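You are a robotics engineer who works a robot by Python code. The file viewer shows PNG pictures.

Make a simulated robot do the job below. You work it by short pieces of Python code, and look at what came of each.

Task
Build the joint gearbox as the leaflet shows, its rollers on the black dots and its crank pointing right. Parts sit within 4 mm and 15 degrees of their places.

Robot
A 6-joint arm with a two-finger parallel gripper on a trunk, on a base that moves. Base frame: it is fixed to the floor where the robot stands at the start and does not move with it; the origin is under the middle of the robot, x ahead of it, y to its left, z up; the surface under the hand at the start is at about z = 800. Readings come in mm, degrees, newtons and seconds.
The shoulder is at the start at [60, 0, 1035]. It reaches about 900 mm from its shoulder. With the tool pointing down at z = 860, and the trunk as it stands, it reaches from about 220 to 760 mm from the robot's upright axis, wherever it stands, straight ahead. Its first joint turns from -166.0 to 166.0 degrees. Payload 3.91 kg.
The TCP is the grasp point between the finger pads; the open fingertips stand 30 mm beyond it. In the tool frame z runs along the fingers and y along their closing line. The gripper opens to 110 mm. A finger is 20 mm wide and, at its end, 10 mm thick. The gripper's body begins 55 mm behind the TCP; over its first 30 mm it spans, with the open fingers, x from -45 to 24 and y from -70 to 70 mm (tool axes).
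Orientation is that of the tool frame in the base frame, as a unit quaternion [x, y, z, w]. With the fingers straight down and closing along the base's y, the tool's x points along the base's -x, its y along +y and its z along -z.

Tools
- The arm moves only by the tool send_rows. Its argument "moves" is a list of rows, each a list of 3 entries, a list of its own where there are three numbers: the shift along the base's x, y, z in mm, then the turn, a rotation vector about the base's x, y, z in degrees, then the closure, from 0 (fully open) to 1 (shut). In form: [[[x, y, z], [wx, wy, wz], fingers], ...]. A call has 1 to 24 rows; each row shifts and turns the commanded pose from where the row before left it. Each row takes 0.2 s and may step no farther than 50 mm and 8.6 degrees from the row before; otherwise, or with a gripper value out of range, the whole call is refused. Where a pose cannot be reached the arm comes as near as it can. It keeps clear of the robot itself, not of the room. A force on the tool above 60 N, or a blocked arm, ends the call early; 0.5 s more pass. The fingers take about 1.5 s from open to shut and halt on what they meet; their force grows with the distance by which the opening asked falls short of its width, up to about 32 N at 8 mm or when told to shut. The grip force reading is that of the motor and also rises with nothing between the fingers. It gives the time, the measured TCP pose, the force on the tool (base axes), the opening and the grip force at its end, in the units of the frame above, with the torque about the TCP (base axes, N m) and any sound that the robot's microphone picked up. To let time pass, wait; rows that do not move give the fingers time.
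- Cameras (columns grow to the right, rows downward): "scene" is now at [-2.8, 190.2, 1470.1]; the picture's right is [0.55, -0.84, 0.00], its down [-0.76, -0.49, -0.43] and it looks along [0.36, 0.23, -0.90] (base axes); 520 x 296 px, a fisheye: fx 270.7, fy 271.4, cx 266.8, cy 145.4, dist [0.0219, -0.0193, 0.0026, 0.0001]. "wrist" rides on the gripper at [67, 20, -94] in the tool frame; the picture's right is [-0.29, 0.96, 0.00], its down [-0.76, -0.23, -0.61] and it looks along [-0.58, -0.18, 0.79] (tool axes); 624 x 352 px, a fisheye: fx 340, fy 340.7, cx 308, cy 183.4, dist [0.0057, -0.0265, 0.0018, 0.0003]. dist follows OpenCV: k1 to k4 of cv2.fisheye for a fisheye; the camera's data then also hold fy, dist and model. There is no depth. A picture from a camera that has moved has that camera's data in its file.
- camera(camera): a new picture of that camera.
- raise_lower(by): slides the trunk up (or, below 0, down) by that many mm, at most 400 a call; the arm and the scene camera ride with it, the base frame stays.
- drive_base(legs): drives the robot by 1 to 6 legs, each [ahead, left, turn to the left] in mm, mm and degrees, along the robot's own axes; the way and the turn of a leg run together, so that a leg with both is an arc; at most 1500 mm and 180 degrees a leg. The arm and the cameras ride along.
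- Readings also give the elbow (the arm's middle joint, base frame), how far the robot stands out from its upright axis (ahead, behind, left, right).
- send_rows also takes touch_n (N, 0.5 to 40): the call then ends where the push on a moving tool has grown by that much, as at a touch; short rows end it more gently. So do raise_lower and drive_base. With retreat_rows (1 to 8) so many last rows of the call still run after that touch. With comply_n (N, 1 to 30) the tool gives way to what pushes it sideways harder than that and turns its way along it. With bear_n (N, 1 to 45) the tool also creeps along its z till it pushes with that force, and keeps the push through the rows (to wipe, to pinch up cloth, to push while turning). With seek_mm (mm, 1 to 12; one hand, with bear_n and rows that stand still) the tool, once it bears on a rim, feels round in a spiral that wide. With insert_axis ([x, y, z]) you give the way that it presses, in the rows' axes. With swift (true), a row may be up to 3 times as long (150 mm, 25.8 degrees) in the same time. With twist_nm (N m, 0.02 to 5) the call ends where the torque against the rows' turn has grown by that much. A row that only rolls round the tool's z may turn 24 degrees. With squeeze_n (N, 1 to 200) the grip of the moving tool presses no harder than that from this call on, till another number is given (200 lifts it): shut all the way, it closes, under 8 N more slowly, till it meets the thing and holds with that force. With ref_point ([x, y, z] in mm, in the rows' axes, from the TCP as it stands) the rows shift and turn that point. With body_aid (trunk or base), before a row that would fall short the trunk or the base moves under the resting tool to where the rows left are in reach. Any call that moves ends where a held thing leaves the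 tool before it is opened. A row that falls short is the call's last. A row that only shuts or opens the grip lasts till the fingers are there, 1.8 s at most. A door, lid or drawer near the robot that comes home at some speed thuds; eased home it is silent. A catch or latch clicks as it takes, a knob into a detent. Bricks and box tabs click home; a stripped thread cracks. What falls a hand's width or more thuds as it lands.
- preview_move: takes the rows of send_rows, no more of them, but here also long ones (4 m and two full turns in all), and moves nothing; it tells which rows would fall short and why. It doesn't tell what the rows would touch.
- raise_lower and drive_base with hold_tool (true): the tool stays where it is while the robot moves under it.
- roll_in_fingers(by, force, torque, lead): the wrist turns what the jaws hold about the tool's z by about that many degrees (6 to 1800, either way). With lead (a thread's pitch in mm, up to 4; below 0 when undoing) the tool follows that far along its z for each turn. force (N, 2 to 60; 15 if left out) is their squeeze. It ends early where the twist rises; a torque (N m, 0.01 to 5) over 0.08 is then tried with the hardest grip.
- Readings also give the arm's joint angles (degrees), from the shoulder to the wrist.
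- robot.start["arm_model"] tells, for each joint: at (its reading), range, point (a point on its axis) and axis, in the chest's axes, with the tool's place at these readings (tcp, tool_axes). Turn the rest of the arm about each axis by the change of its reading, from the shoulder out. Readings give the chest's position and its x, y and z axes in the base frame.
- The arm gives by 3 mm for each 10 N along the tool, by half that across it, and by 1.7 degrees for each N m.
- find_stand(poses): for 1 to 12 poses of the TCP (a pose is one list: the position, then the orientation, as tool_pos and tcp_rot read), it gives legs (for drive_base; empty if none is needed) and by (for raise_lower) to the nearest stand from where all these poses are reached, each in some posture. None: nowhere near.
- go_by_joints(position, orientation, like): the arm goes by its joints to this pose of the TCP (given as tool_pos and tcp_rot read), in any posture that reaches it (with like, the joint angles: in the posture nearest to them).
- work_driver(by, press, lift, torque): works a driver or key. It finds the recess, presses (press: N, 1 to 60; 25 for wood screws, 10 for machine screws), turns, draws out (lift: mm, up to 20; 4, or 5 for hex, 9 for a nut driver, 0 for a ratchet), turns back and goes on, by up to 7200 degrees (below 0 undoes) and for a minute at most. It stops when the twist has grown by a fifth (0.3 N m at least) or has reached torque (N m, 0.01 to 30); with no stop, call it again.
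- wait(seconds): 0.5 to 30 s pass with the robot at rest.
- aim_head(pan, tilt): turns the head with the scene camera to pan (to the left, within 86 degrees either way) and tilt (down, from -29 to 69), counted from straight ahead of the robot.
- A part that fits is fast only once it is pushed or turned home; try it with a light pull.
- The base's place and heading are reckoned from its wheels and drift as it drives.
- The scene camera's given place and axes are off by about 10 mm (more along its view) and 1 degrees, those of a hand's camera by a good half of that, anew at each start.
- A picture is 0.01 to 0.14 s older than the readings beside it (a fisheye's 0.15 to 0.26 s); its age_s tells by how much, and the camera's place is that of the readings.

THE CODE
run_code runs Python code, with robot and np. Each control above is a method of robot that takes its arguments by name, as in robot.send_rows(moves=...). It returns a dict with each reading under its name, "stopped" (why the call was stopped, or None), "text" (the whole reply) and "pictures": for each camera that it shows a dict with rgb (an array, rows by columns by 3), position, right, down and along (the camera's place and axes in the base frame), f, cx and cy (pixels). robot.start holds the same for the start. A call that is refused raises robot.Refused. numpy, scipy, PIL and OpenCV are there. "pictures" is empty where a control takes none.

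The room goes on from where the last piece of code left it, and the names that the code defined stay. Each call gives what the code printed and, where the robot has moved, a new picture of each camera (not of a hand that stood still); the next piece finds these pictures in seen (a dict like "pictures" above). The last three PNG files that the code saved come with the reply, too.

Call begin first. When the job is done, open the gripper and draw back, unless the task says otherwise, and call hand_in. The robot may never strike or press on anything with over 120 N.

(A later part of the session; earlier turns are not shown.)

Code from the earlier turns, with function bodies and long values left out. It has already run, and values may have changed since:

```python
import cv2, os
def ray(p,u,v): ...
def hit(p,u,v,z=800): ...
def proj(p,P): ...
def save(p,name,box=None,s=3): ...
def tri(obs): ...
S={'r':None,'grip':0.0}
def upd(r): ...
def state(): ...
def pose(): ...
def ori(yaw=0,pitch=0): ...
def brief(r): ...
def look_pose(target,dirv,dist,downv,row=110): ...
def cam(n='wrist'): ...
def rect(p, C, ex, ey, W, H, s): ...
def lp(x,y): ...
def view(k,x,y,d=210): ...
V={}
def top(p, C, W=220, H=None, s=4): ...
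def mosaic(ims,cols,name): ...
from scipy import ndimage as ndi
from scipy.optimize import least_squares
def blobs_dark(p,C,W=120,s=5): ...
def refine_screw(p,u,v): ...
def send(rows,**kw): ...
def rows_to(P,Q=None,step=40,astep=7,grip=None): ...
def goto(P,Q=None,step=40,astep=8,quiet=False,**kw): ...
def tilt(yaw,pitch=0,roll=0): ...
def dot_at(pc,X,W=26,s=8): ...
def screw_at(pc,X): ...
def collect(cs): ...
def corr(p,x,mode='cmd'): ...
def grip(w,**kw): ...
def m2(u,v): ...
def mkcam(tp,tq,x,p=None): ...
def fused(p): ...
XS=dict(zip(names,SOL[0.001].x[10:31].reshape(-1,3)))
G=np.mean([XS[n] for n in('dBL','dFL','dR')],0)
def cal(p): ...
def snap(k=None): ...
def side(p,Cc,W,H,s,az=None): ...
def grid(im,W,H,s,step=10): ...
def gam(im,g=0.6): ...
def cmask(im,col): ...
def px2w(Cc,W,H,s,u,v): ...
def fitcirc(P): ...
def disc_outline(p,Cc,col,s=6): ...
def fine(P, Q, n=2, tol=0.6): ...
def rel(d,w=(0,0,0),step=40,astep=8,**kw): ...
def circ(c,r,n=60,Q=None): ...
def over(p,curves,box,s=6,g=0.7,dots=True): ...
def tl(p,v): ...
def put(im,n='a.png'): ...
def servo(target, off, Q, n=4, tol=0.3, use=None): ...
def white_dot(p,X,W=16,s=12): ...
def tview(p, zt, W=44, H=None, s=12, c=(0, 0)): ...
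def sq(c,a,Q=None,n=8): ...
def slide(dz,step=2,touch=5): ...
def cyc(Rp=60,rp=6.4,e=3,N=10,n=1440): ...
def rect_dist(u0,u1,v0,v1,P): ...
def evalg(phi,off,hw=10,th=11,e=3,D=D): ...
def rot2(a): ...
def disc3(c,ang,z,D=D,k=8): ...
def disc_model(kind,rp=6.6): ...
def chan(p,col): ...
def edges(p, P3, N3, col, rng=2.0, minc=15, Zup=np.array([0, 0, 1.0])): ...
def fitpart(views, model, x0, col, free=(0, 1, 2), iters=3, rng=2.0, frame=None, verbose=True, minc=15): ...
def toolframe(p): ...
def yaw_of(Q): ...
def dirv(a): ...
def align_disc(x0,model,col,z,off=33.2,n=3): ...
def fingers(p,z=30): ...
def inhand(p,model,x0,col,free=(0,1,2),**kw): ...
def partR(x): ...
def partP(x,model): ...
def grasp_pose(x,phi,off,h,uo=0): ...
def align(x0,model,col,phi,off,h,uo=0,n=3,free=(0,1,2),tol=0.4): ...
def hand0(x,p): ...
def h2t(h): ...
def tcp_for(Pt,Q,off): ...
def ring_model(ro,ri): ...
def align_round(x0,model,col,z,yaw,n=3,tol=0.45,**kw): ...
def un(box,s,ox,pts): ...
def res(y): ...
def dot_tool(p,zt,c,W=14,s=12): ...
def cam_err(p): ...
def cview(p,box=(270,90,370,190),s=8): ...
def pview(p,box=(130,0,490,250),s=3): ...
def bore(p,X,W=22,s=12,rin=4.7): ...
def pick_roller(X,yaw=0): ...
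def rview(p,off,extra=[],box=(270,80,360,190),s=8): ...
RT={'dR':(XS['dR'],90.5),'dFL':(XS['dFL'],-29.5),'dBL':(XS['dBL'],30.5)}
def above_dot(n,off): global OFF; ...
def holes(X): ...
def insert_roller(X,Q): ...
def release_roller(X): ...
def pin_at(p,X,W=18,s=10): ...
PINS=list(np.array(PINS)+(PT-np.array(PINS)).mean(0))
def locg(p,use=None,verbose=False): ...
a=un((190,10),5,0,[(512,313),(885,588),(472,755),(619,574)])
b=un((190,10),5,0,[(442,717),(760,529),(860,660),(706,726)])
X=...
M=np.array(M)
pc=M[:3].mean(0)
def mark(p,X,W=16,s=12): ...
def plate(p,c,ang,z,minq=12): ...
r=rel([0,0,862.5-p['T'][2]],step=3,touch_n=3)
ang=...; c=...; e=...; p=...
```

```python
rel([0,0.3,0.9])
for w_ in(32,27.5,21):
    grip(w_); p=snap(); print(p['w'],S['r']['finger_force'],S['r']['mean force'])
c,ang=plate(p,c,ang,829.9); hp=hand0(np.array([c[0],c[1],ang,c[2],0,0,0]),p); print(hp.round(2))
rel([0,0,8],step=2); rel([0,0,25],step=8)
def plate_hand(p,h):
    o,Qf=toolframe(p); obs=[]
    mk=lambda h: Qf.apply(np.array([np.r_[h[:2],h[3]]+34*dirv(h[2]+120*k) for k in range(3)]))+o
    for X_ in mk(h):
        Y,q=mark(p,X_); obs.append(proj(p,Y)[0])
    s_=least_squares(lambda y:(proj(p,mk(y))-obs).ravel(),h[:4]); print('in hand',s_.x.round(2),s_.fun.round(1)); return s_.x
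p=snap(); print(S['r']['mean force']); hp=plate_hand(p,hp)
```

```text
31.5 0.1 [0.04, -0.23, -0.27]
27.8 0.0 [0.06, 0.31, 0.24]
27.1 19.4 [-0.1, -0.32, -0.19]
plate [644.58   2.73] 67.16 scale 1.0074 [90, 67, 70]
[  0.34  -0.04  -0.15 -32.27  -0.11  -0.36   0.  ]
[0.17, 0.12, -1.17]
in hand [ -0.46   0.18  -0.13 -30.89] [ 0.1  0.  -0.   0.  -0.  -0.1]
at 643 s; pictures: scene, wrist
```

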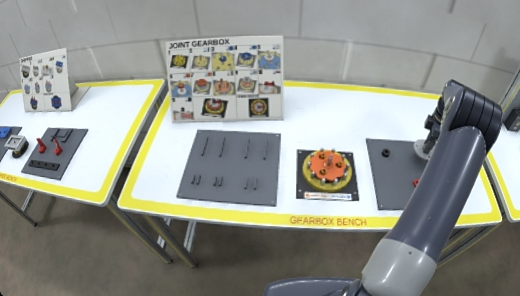

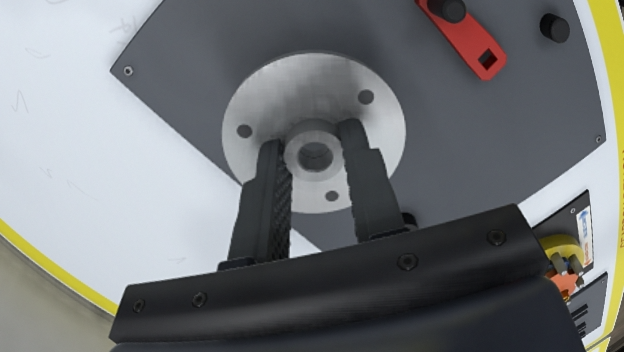

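```python
grip(19)
goto([640,10,960],step=20,quiet=True)
OFF=np.array([0.3,0.12,31.15]); Qp=ori(30.5+0.13)
goto(tcp_for([G[0],G[1],928],Qp,OFF),Qp,step=25,quiet=True)
goto(tcp_for([G[0],G[1],902],Qp,OFF),Qp,step=10,quiet=True)
p=servo([G[0]+.1,G[1],898],OFF,Qp,n=3,tol=0.5); hp=plate_hand(p,hp); locg(snap(),verbose=True)
def plview(p): put(over(p,[np.vstack([circ(c,4,16) for c in PINS]),circ([G[0],G[1],886],3,16),circ(tl(p,OFF-[0,0,11.3]),7.4,24,p['Q']),np.vstack([circ(XS[n]+[0,0,30],4.7,16) for n in RT])],(170,0,460,240),4))
plview(p)
```

```text
servo [-0.78  0.27 -3.62] [ 0.16 -0.5   0.04]
 servo [0.45 1.01 0.56] [ 0.17 -0.    0.04]
 servo [-0.83 -0.15  0.21] [ 0.13 -0.01  0.05]
 servo [-0.76 -0.14  0.11] [ 0.13 -0.01  0.02]
in hand [ -0.2    0.07  -0.17 -31.22] [-0.1 -0.   0.  -0.1  0.   0.1]
locg ['sBR', 'sFL', 'p0', 'p6', 'p7', 'p9'] [ 0.29 -0.28  0.21 -0.03 -0.04 -0.02] cost 0.7
at 653 s; pictures: scene, wrist, a.png
```

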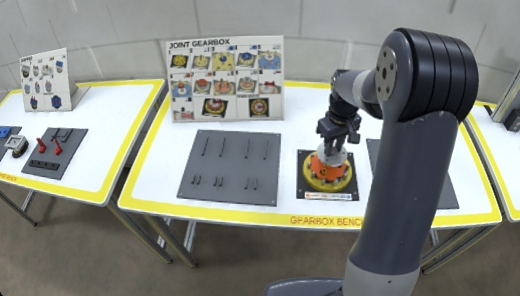

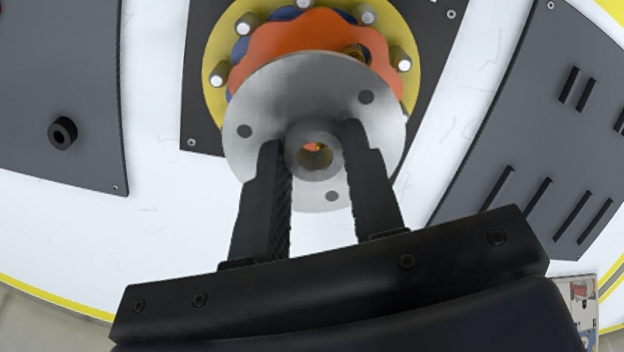

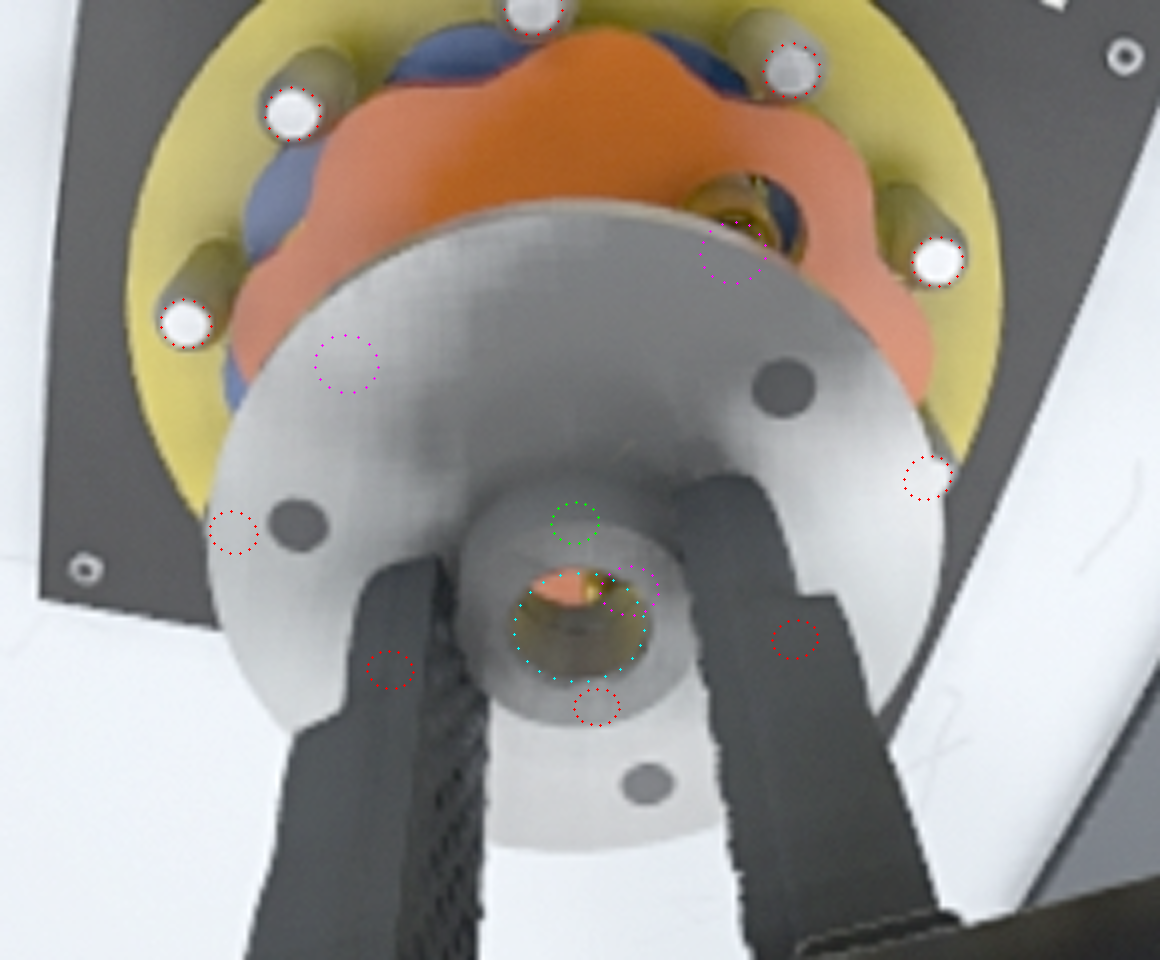

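```python
PTg=np.array([G[0]+.1,G[1]-.1,0])
def trim(p,dz=-0.5,tol=0.3,g=0.75):
    e=PTg-tl(p,OFF)
    if np.linalg.norm(e[:2])>tol:
        rel([e[0]*g,e[1]*g,dz]); p=locg(snap()); print('   trim',tl(p,OFF).round(2),S['r']['mean force'])
    return p
p,r=slide(-12,2,2.5); assert not r['stopped']
p=trim(p); p=trim(p)
p,r=slide(875-tl(p,OFF)[2],1,3)
if not r['stopped']:
    p=trim(p); print(yaw_of(p['Q']))
    p,r=slide(863-tl(p,OFF)[2],0.8,3)
hp=plate_hand(p,hp); plview(p)
```

```text
ok [576.88 342.9  887.03] F [-0.04, -0.02, -1.61] T [0.01, 0.01, -0.04]
   trim [576.75 342.11 886.31] [0.03, -0.22, -1.5]
   trim [577.56 342.64 885.27] [-0.03, 0.32, -1.01]
ok [577.22 342.51 875.28] F [-0.04, -0.18, -1.2] T [0.03, 0.02, 0.01]
30.621682126608953
ok [577.61 342.1  862.71] F [-0.2, -0.24, -1.12] T [-0.02, 0.03, 0.01]
in hand [ -0.3    0.12  -0.18 -31.09] [-0.  0. -0. -0.  0.  0.]
at 665 s; pictures: scene, wrist, a.png
```

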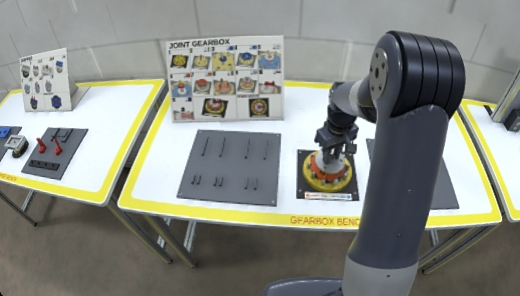

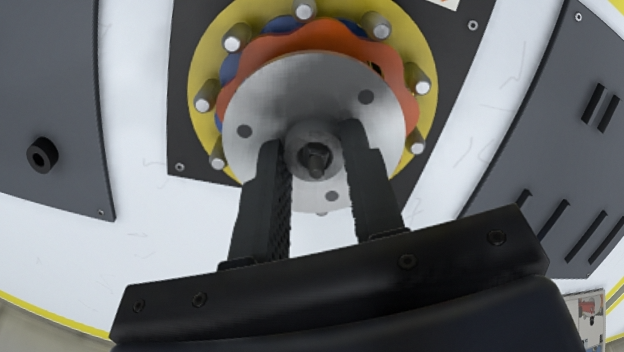

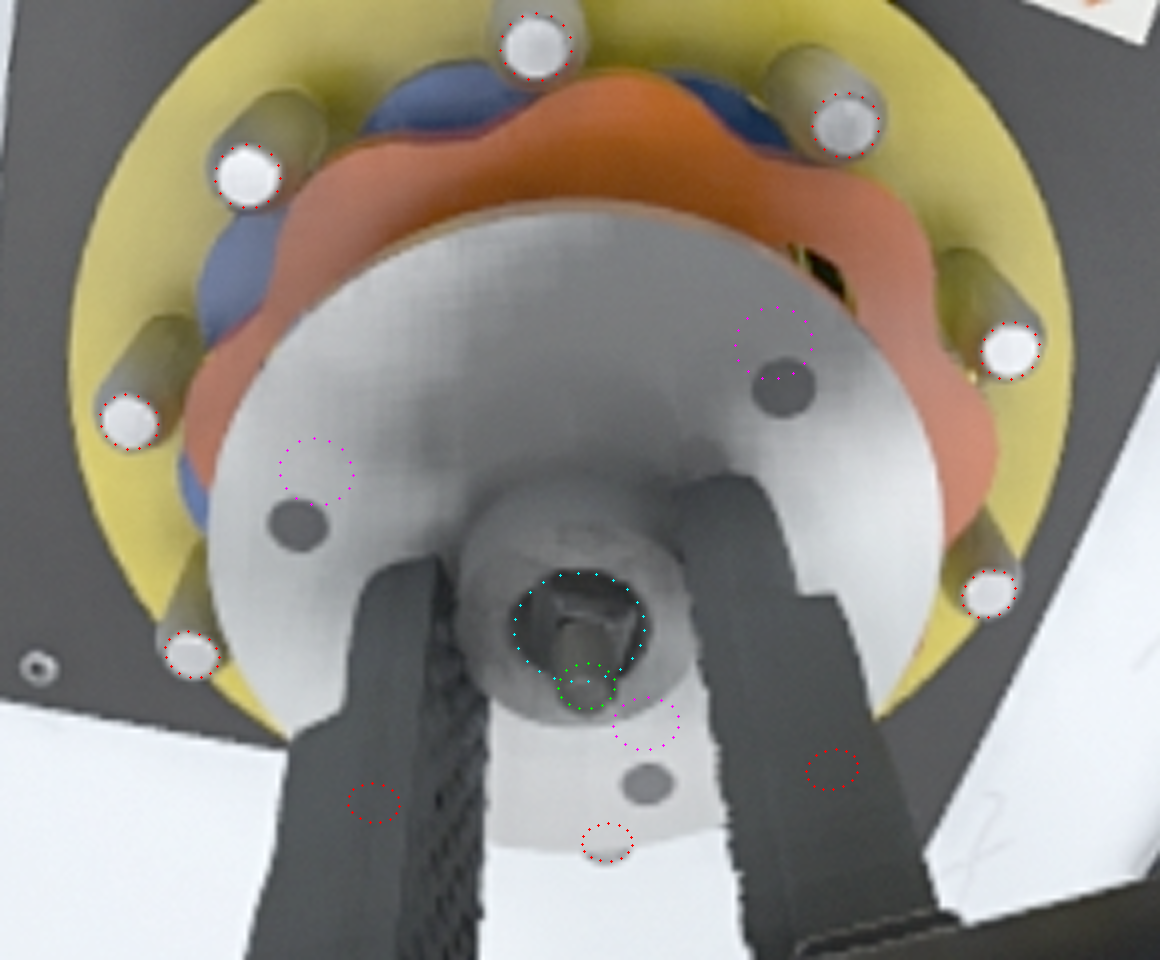

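```python
p=trim(p)
p,r=slide(-11,0.7,5); hp=plate_hand(p,hp); plview(p)
```

```text
trim [577.62 342.11 862.72] [-0.28, -0.05, -1.45]
stop [577.13 342.88 856.31] F [0.16, -0.43, -0.94] T [0.0, -0.01, 0.0]
in hand [ -0.22   0.14  -0.16 -31.16] [-0.   0.1 -0.  -0.   0.  -0. ]
at 669 s; pictures: scene, wrist, a.png
```

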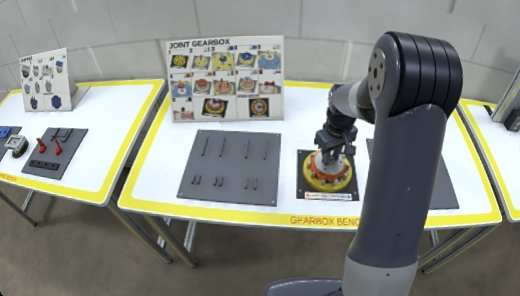

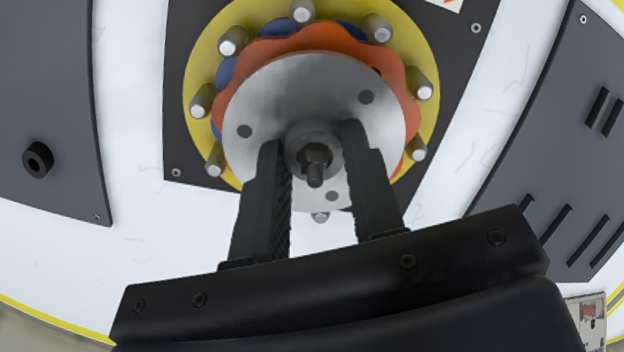

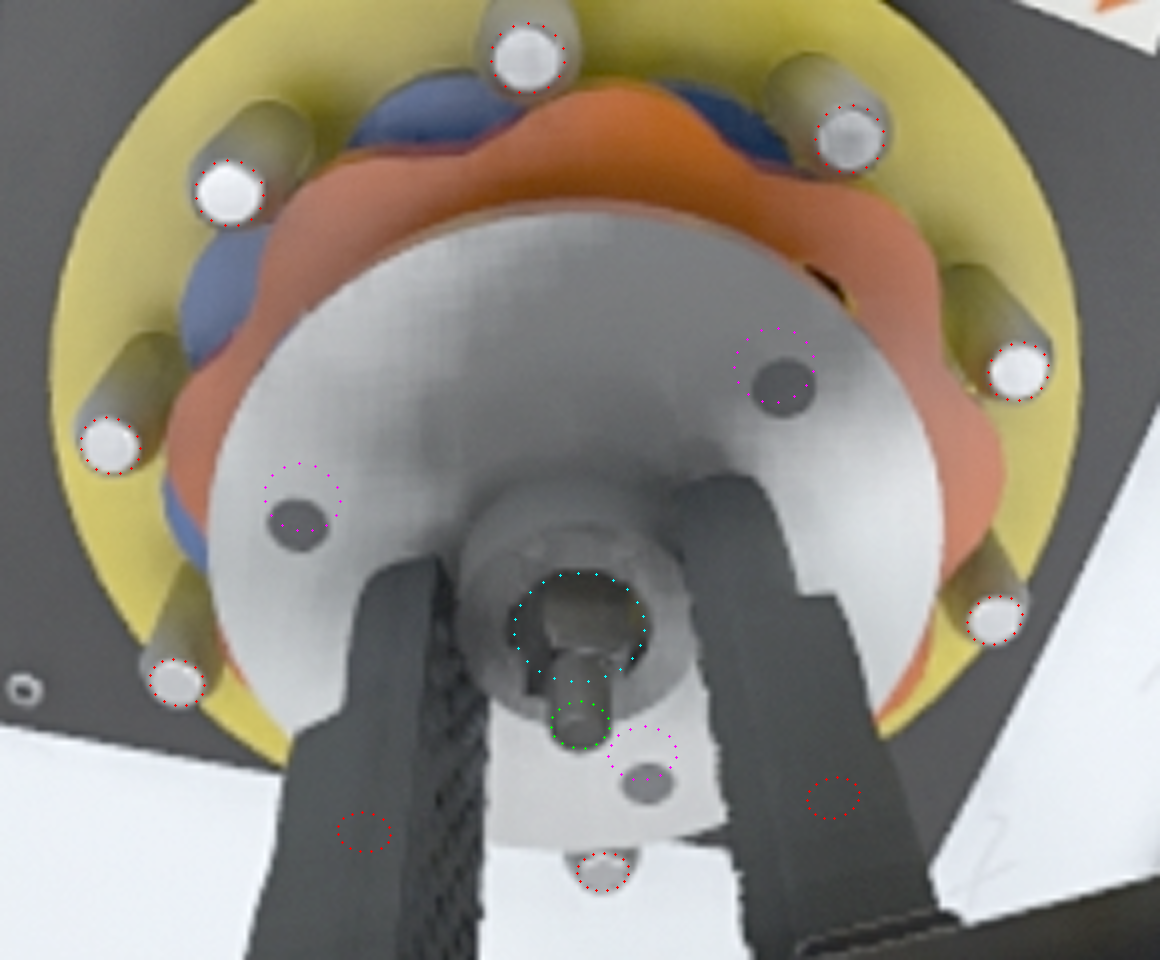

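```python
brief(grip(38)); rel([0,0,50],step=15); grip(70)
goto([G[0]+22,G[1]-22,935],ori(0,-22),quiet=True); V['a8']=locg(snap(),verbose=True)
plate(V['a8'],G,30.5,856.2)
put(grid(gam(top(V['a8'],[G[0],G[1],875],40,40,16),.8),40,40,16,5))
goto([560,150,940],ori(0),quiet=True)
goto([555,20,900],ori(0,-15),quiet=True); snap('k0')
goto([530,30,880],ori(0,25),quiet=True); snap('k1')
mosaic([gam(V[k]['rgb'],.8) for k in('k0','k1')],1,'b.png')
put(grid(gam(top(V['k0'],[555,20,816],110,70,10),.8),110,70,10,5),'c.png')
```

```text
pos [576.8 343.  888.7] zyx [30.74  0.17 -0.19] F [-0.3, -0.1, 0.4] T [-0.01, 0.0, 0.02] w 37.7 gf 0.0 stop None t 669.4
locg ['sBL', 'sBR', 'sFR', 'p0', 'p1', 'p2', 'p3', 'p5', 'p6', 'p8', 'p9'] [-0.01  0.22  0.36  0.    0.02 -0.02] cost 1.7
plate [577.26 342.64] 30.31 scale 0.9985 [56, 88, 28]
at 679 s; pictures: scene, wrist, a.png, b.png, c.png
```

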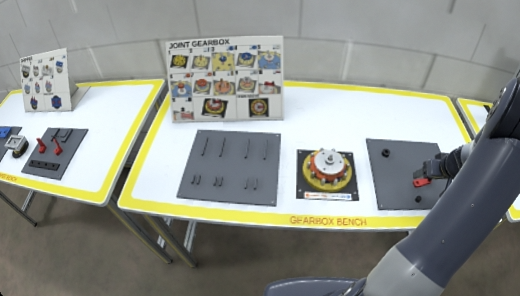

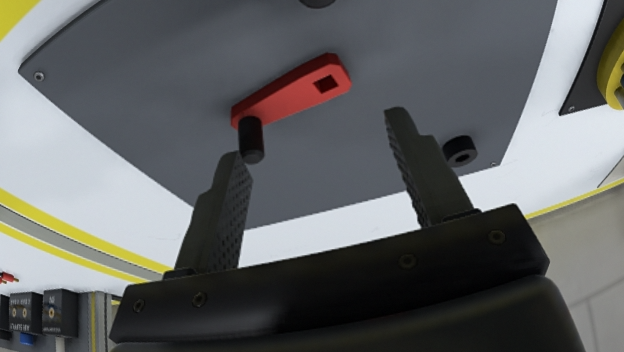

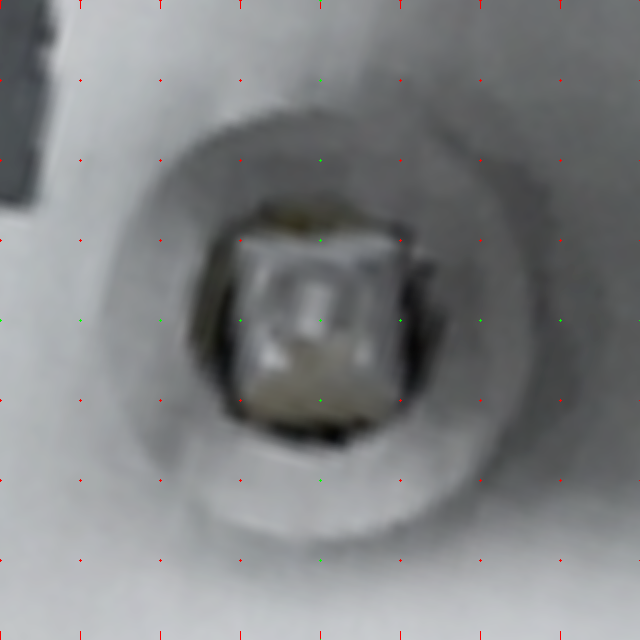

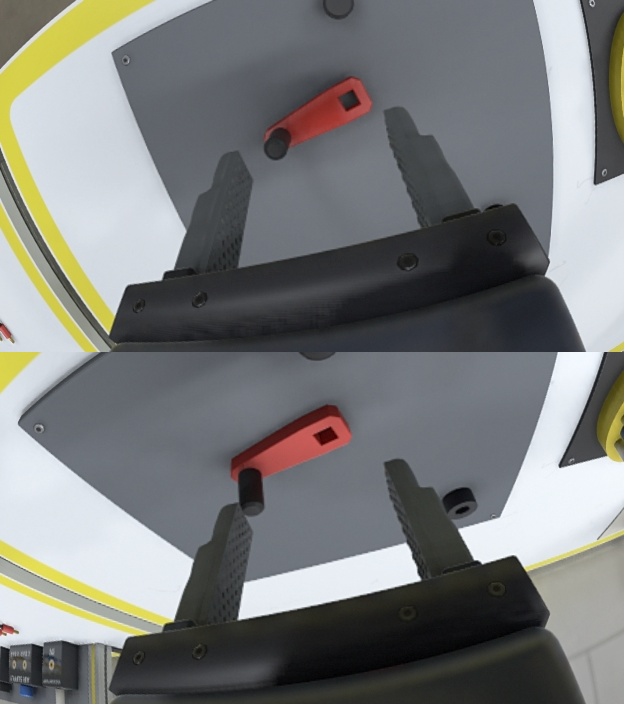

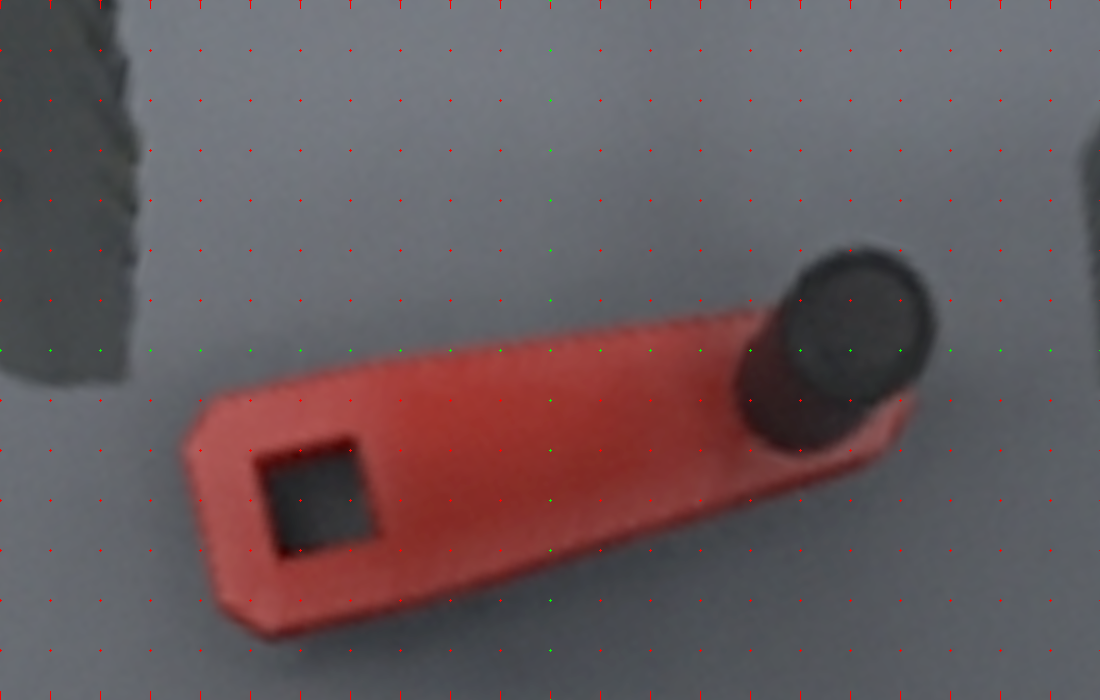

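```python
goto([540,43,900],ori(0),quiet=True); grip(36)
goto([540.5,42.2,880],ori(-77),quiet=True)
goto([540.5,42.2,851],ori(-77),step=10,quiet=True); p=snap('k2')
print(tri([(V['k0'],*proj(V['k0'],[540.3,43.2,816])[0]),(V['k1'],326.5,435.5-352)]))
zt=p['T'][2]-816; print(p['T'],zt)
put(grid(gam(tview(p,zt,60,80,11,(-15,0)),.8),60,80,11,5))
```

```text
(array([540.30454227,  43.45766348, 816.08599255]), [[0.4, -0.1], [-0.5, 0.1]])
[541.03781921  41.73289365 850.44786904] 34.447869037539704
at 686 s; pictures: scene, wrist, a.png
```

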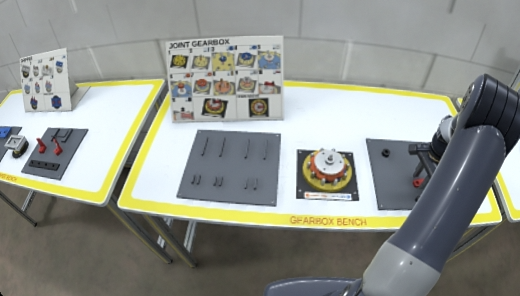

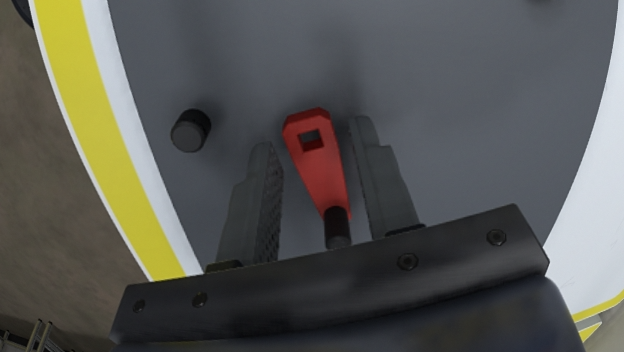

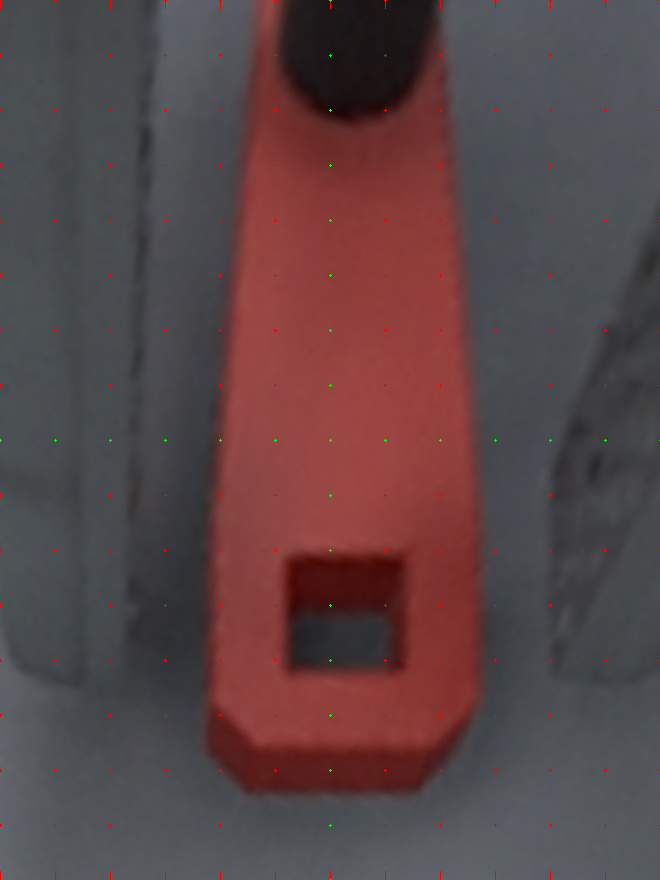

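```python
rel(p['Q'].apply([0,-1.45,0]))
r=rel([0,0,839.3-p['T'][2]],step=2,touch_n=3); brief(r)
p=snap(); print(p['T'],S['r']['mean force']); a=grid(gam(tview(p,p['T'][2]-816,50,50,12),.8),50,50,12,5)
for w_ in(28,23.5,17):
    grip(w_); p=snap(); print(p['w'],S['r']['finger_force'],S['r']['mean force'],p['T'])
zk=p['T'][2]-816
rel([0,0,8],step=2); rel([0,0,30],step=10); p=snap('k3'); print(zk,S['r']['mean force'])
mosaic([a,grid(gam(tview(p,zk,50,50,12),.8),50,50,12,5)],2,'a.png')
```

```text
pos [540.2  40.4 839.1] zyx [-76.93  -0.02   0.16] F [0.4, 0.0, -0.1] T [-0.02, 0.01, -0.02] w 35.7 gf 0.1 stop None t 687.6
[539.66535094  41.19410586 838.72774964] [-0.08, -0.11, 0.56]
27.9 0.0 [0.06, -0.11, 0.07] [540.08814162  41.59123415 838.04381372]
23.9 1.3 [-0.47, 0.19, 0.22] [539.61263264  42.23445449 838.86268756]
23.4 23.3 [-0.26, -0.1, 1.14] [540.50135669  42.29590171 839.09238079]
23.0923807926456 [-0.49, -0.02, -0.49]
at 699 s; pictures: scene, wrist, a.png
```

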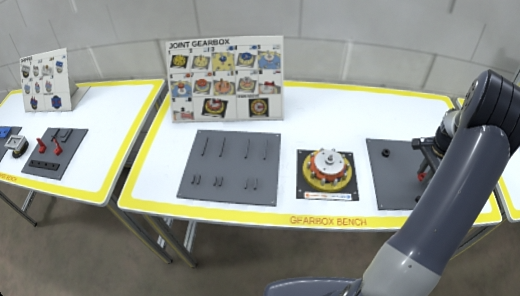

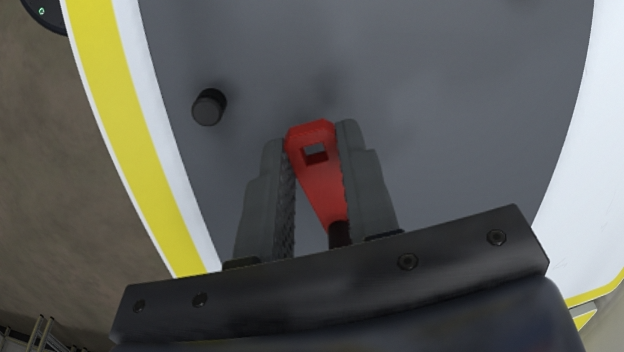

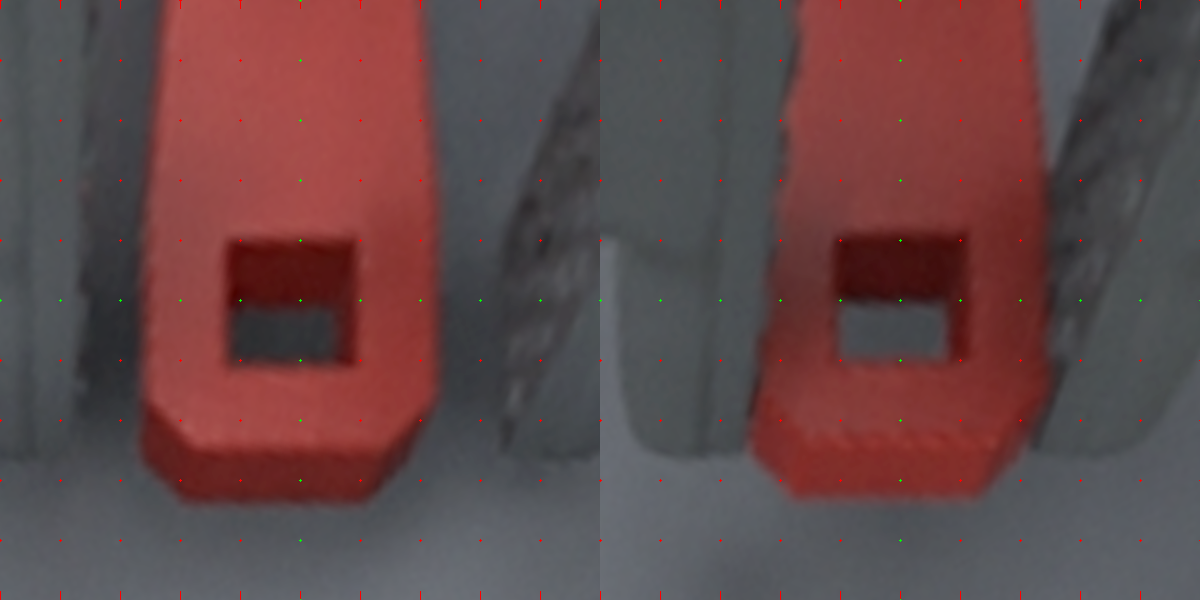

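```python
ims=[]
for z in(816,818):
    ims+= [grid(gam(rect(V[k],[540.3,43.3,z],dirv(13),dirv(103),30,30,12),.7),30,30,12,5) for k in('k0','k1','k2','q1')]
mosaic(ims,4,'a.png')
```

```text
at 699 s; pictures: a.png
```

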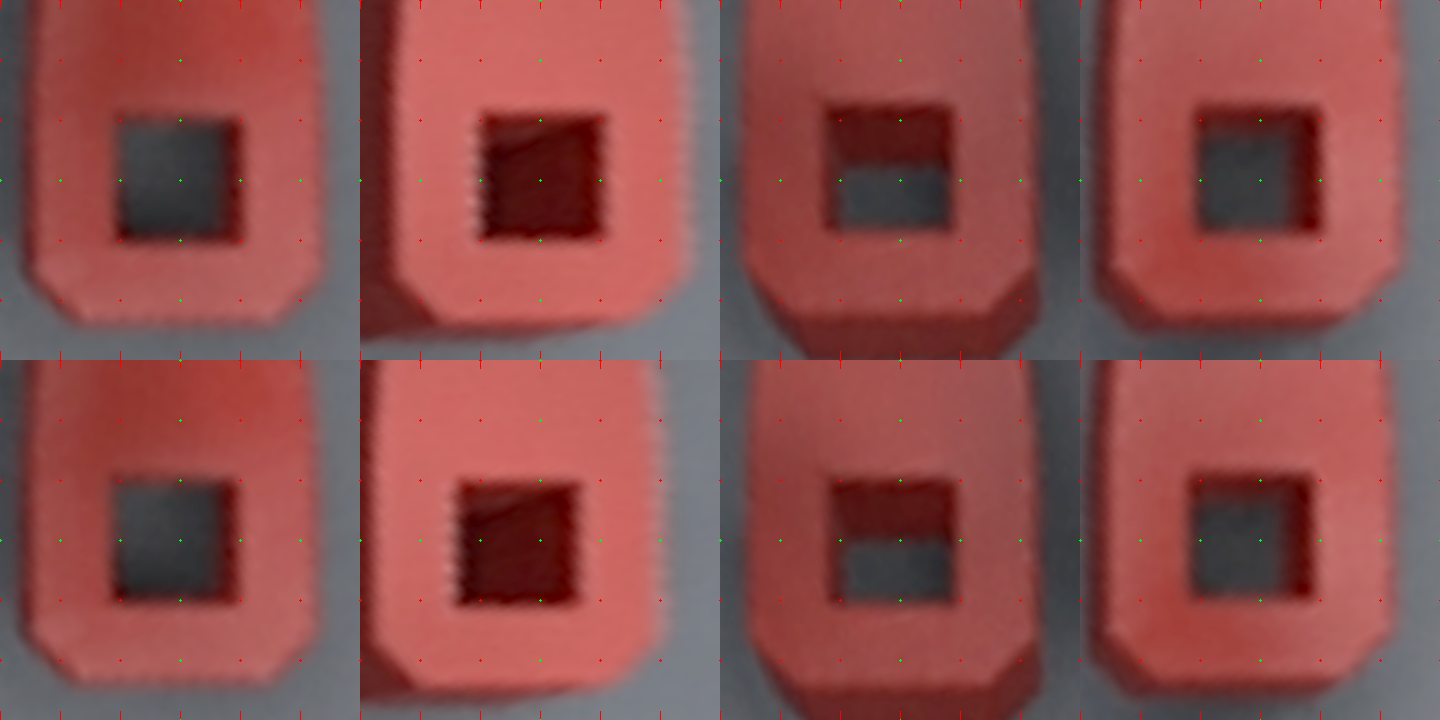

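```python
OFF=np.array([0.65,0.1,21.6]); Qk=ori(-89.6)
goto([540,60,950],step=25,quiet=True)
goto(tcp_for([G[0],G[1],928],Qk,OFF),Qk,step=25,quiet=True)
goto(tcp_for([G[0],G[1],904],Qk,OFF),Qk,step=10,quiet=True)
p=servo([G[0]+.1,G[1],901],OFF,Qk,n=2,tol=0.5)
a=cview(p,(275,95,355,185))
PTg=np.array([G[0]+.1,G[1],0])
p,r=slide(-13,2,2.5); assert not r['stopped']
p=trim(p,dz=-0.3); p=trim(p,dz=-0.3)
mosaic([a,cview(p,(275,95,355,185))],2,'a.png')
```

```text
servo [ 0.35  0.61 -2.02] [0.23 0.31 0.32]
 servo [ 0.03 -0.35 -0.31] [ 0.3  -0.13  0.02]
ok [577.23 342.66 888.84] F [-0.05, -0.09, -0.04] T [0.02, 0.02, -0.02]
at 708 s; pictures: scene, wrist, a.png
```

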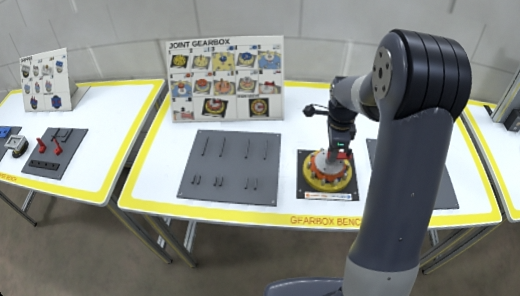

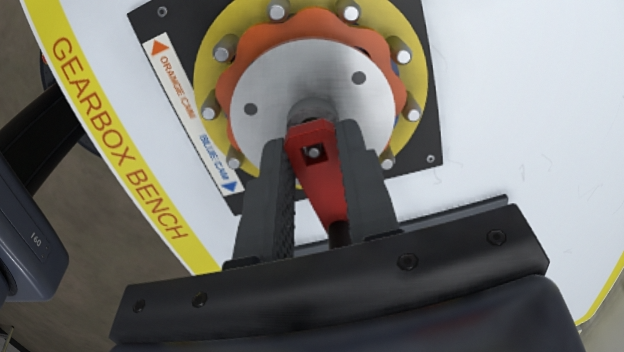

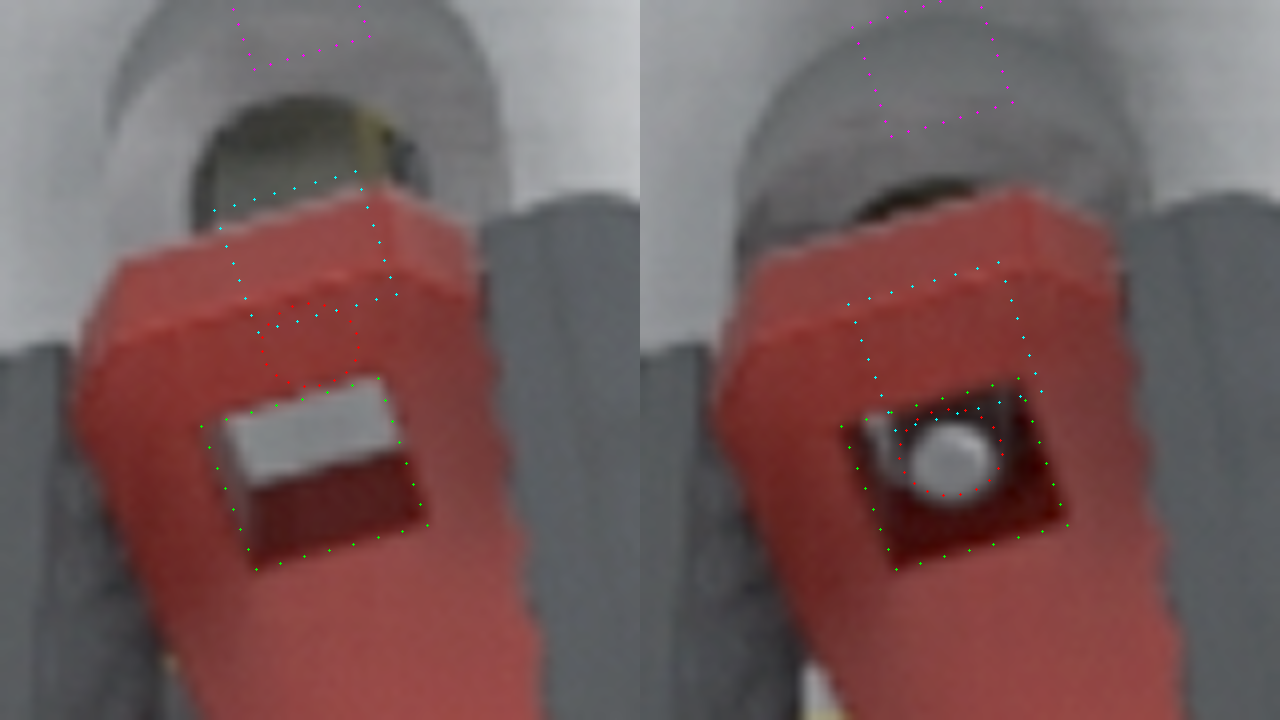

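```python
p,r=slide(-15,0.7,4)
put(cview(p,(260,80,370,210)))
```

```text
stop [577.51 342.67 877.06] F [-0.15, 0.12, 0.77] T [0.05, 0.02, 0.04]
at 713 s; pictures: scene, wrist, a.png
```

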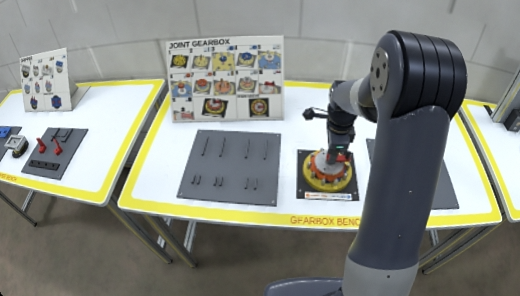

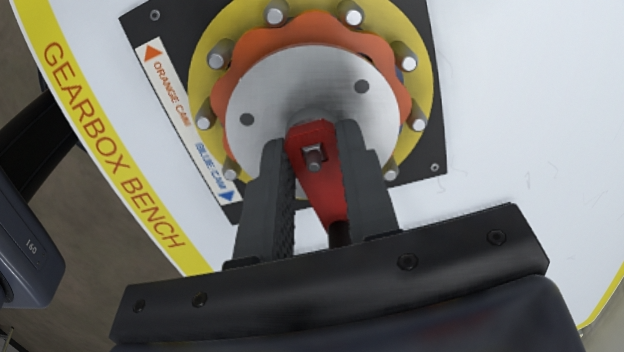

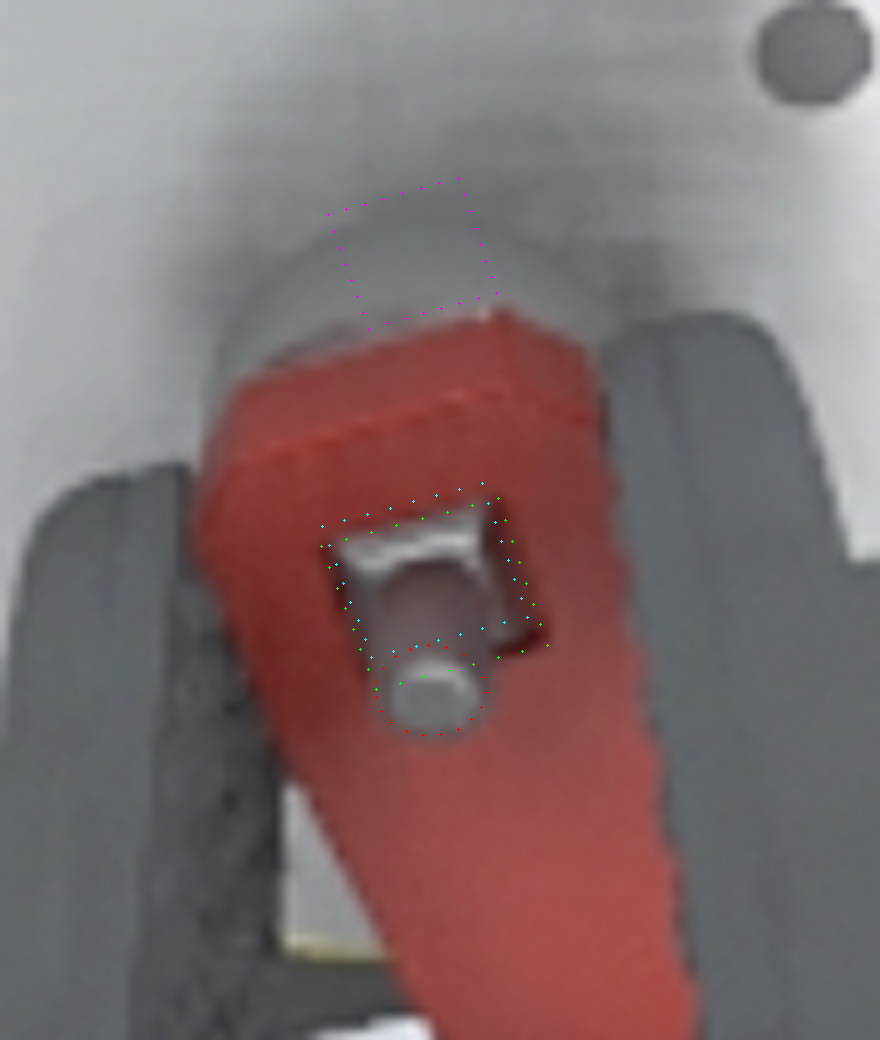

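```python
brief(grip(34)); r=rel([0,0,20],step=4,touch_n=3); rel([0,0,30],step=15); grip(70)
goto([G[0]-30,G[1]-15,960],ori(0),quiet=True)
goto([G[0]-55,G[1]-15,915],ori(0,40),quiet=True); V['a9']=locg(snap(),verbose=True)
put(grid(gam(side(V['a9'],[G[0],G[1]-10,870],130,80,9,az=0),.8),130,80,9,5))
```

```text
pos [578.6 340.1 898.6] zyx [-89.68  -0.32  -0.16] F [-0.1, -0.4, -0.7] T [0.01, -0.01, 0.02] w 34.4 gf 0.1 stop None t 713.5
locg ['sFR', 'p6', 'p7', 'p8', 'p9'] [ 0.29 -0.04 -0.89 -0.02 -0.01  0.01] cost 2.5
at 721 s; pictures: scene, wrist, a.png
```

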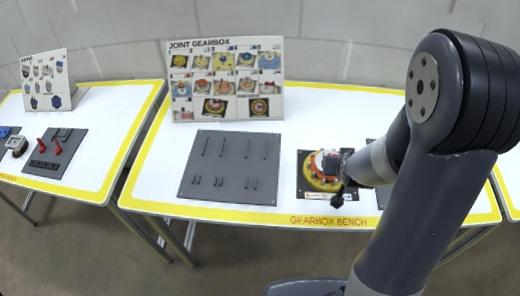

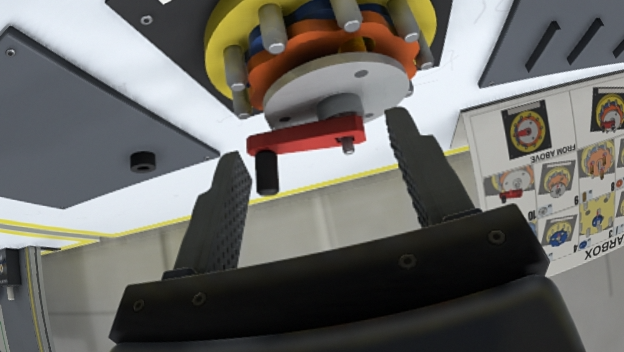

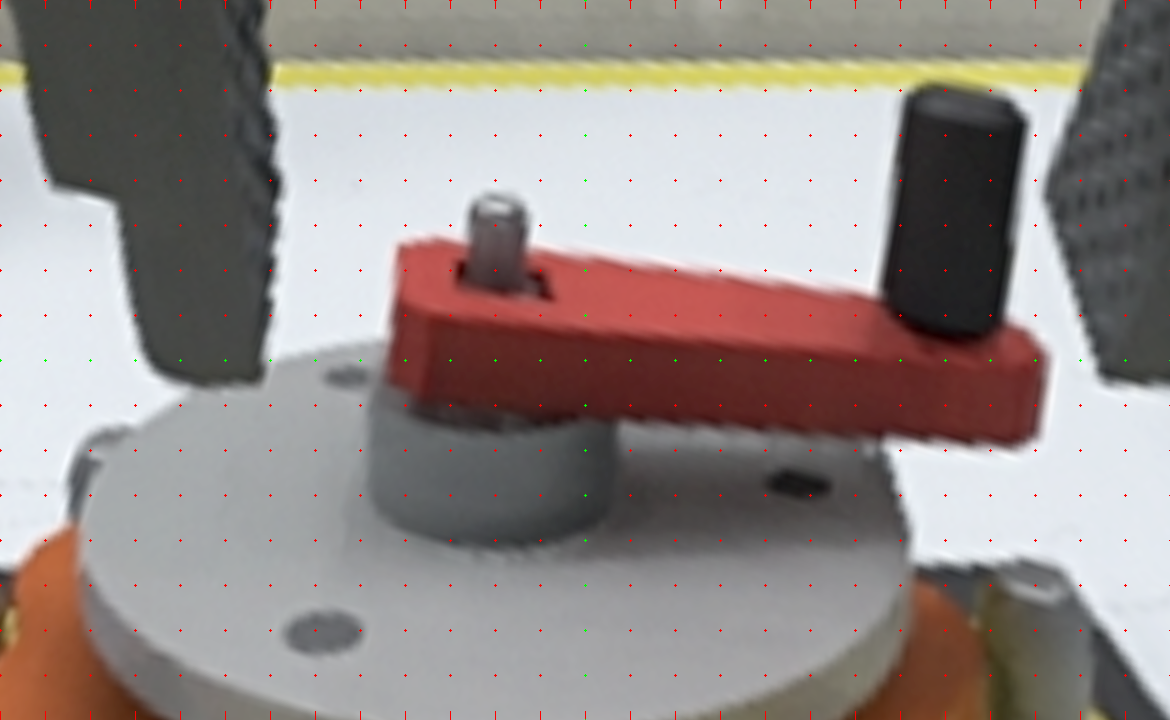

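```python
goto([G[0]-60,G[1]-40,965],ori(0,15),quiet=True)
goto([500,100,940],ori(0),quiet=True); grip(50)
goto([495,50,890],ori(0,-15),quiet=True); snap('z0')
goto([465,52,862],ori(0,35),quiet=True); snap('z1')
CA=hit(V['z0'],*proj(V['z0'],[489,52,822])[0],822)
mosaic([grid(gam(top(V['z0'],[489,52,822],40,40,16),.5),40,40,16,5),grid(gam(side(V['z1'],[489,52,820],40,40,16),.5),40,40,16,5)],2,'a.png')
```

```text
at 730 s; pictures: scene, wrist, a.png
```

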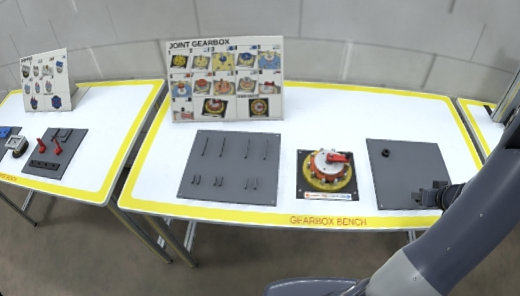

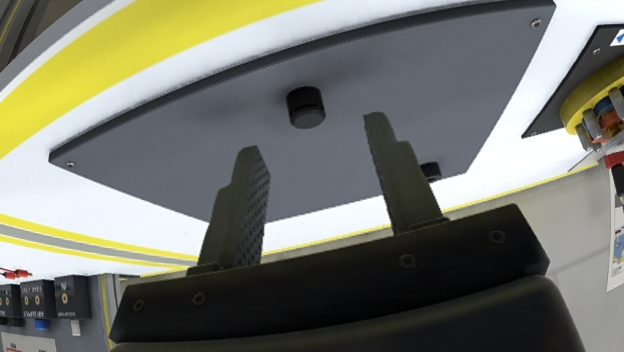

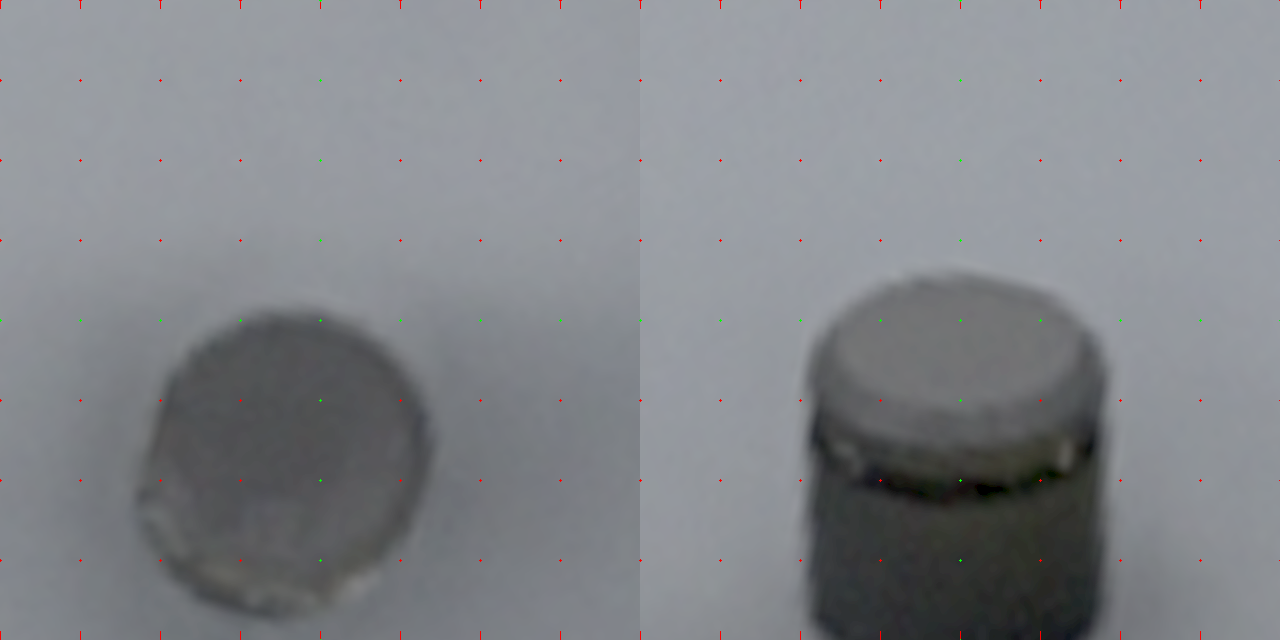

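```python
d=np.array([489,52,820.])-V['z1']['position']; d[2]=0; d/=np.linalg.norm(d); ex=np.array([d[1],-d[0],0])
X1=np.array([489,52,820.])+ex*(957-960)/16+np.array([0,0,-(342-320)/16])
CA,e=tri([(V['z0'],*proj(V['z0'],[481.4,53.75,822])[0]),(V['z1'],*proj(V['z1'],X1)[0])]); print(CA,e)
goto([475,53,890],ori(0),quiet=True); grip(32)
goto([CA[0],CA[1],885],ori(-89.5),quiet=True)
goto([CA[0],CA[1],858],ori(-89.5),step=10,quiet=True); p=snap('z2')
zt=p['T'][2]-CA[2]; print(zt,p['T'])
put(grid(gam(tview(p,zt,40,40,16),.5),40,40,16,5))
put(over(p,[circ(CA,7.5,30),circ([CA[0],CA[1],808],9,30)],(270,90,360,180),9,g=.5),'b.png')
```

```text
[481.21089717  53.5371509  822.88985151] [[-0.5, 0.1], [0.6, -0.2]]
34.11206757875959 [482.26183947  54.15307077 857.00191909]
at 736 s; pictures: scene, wrist, a.png, b.png
```

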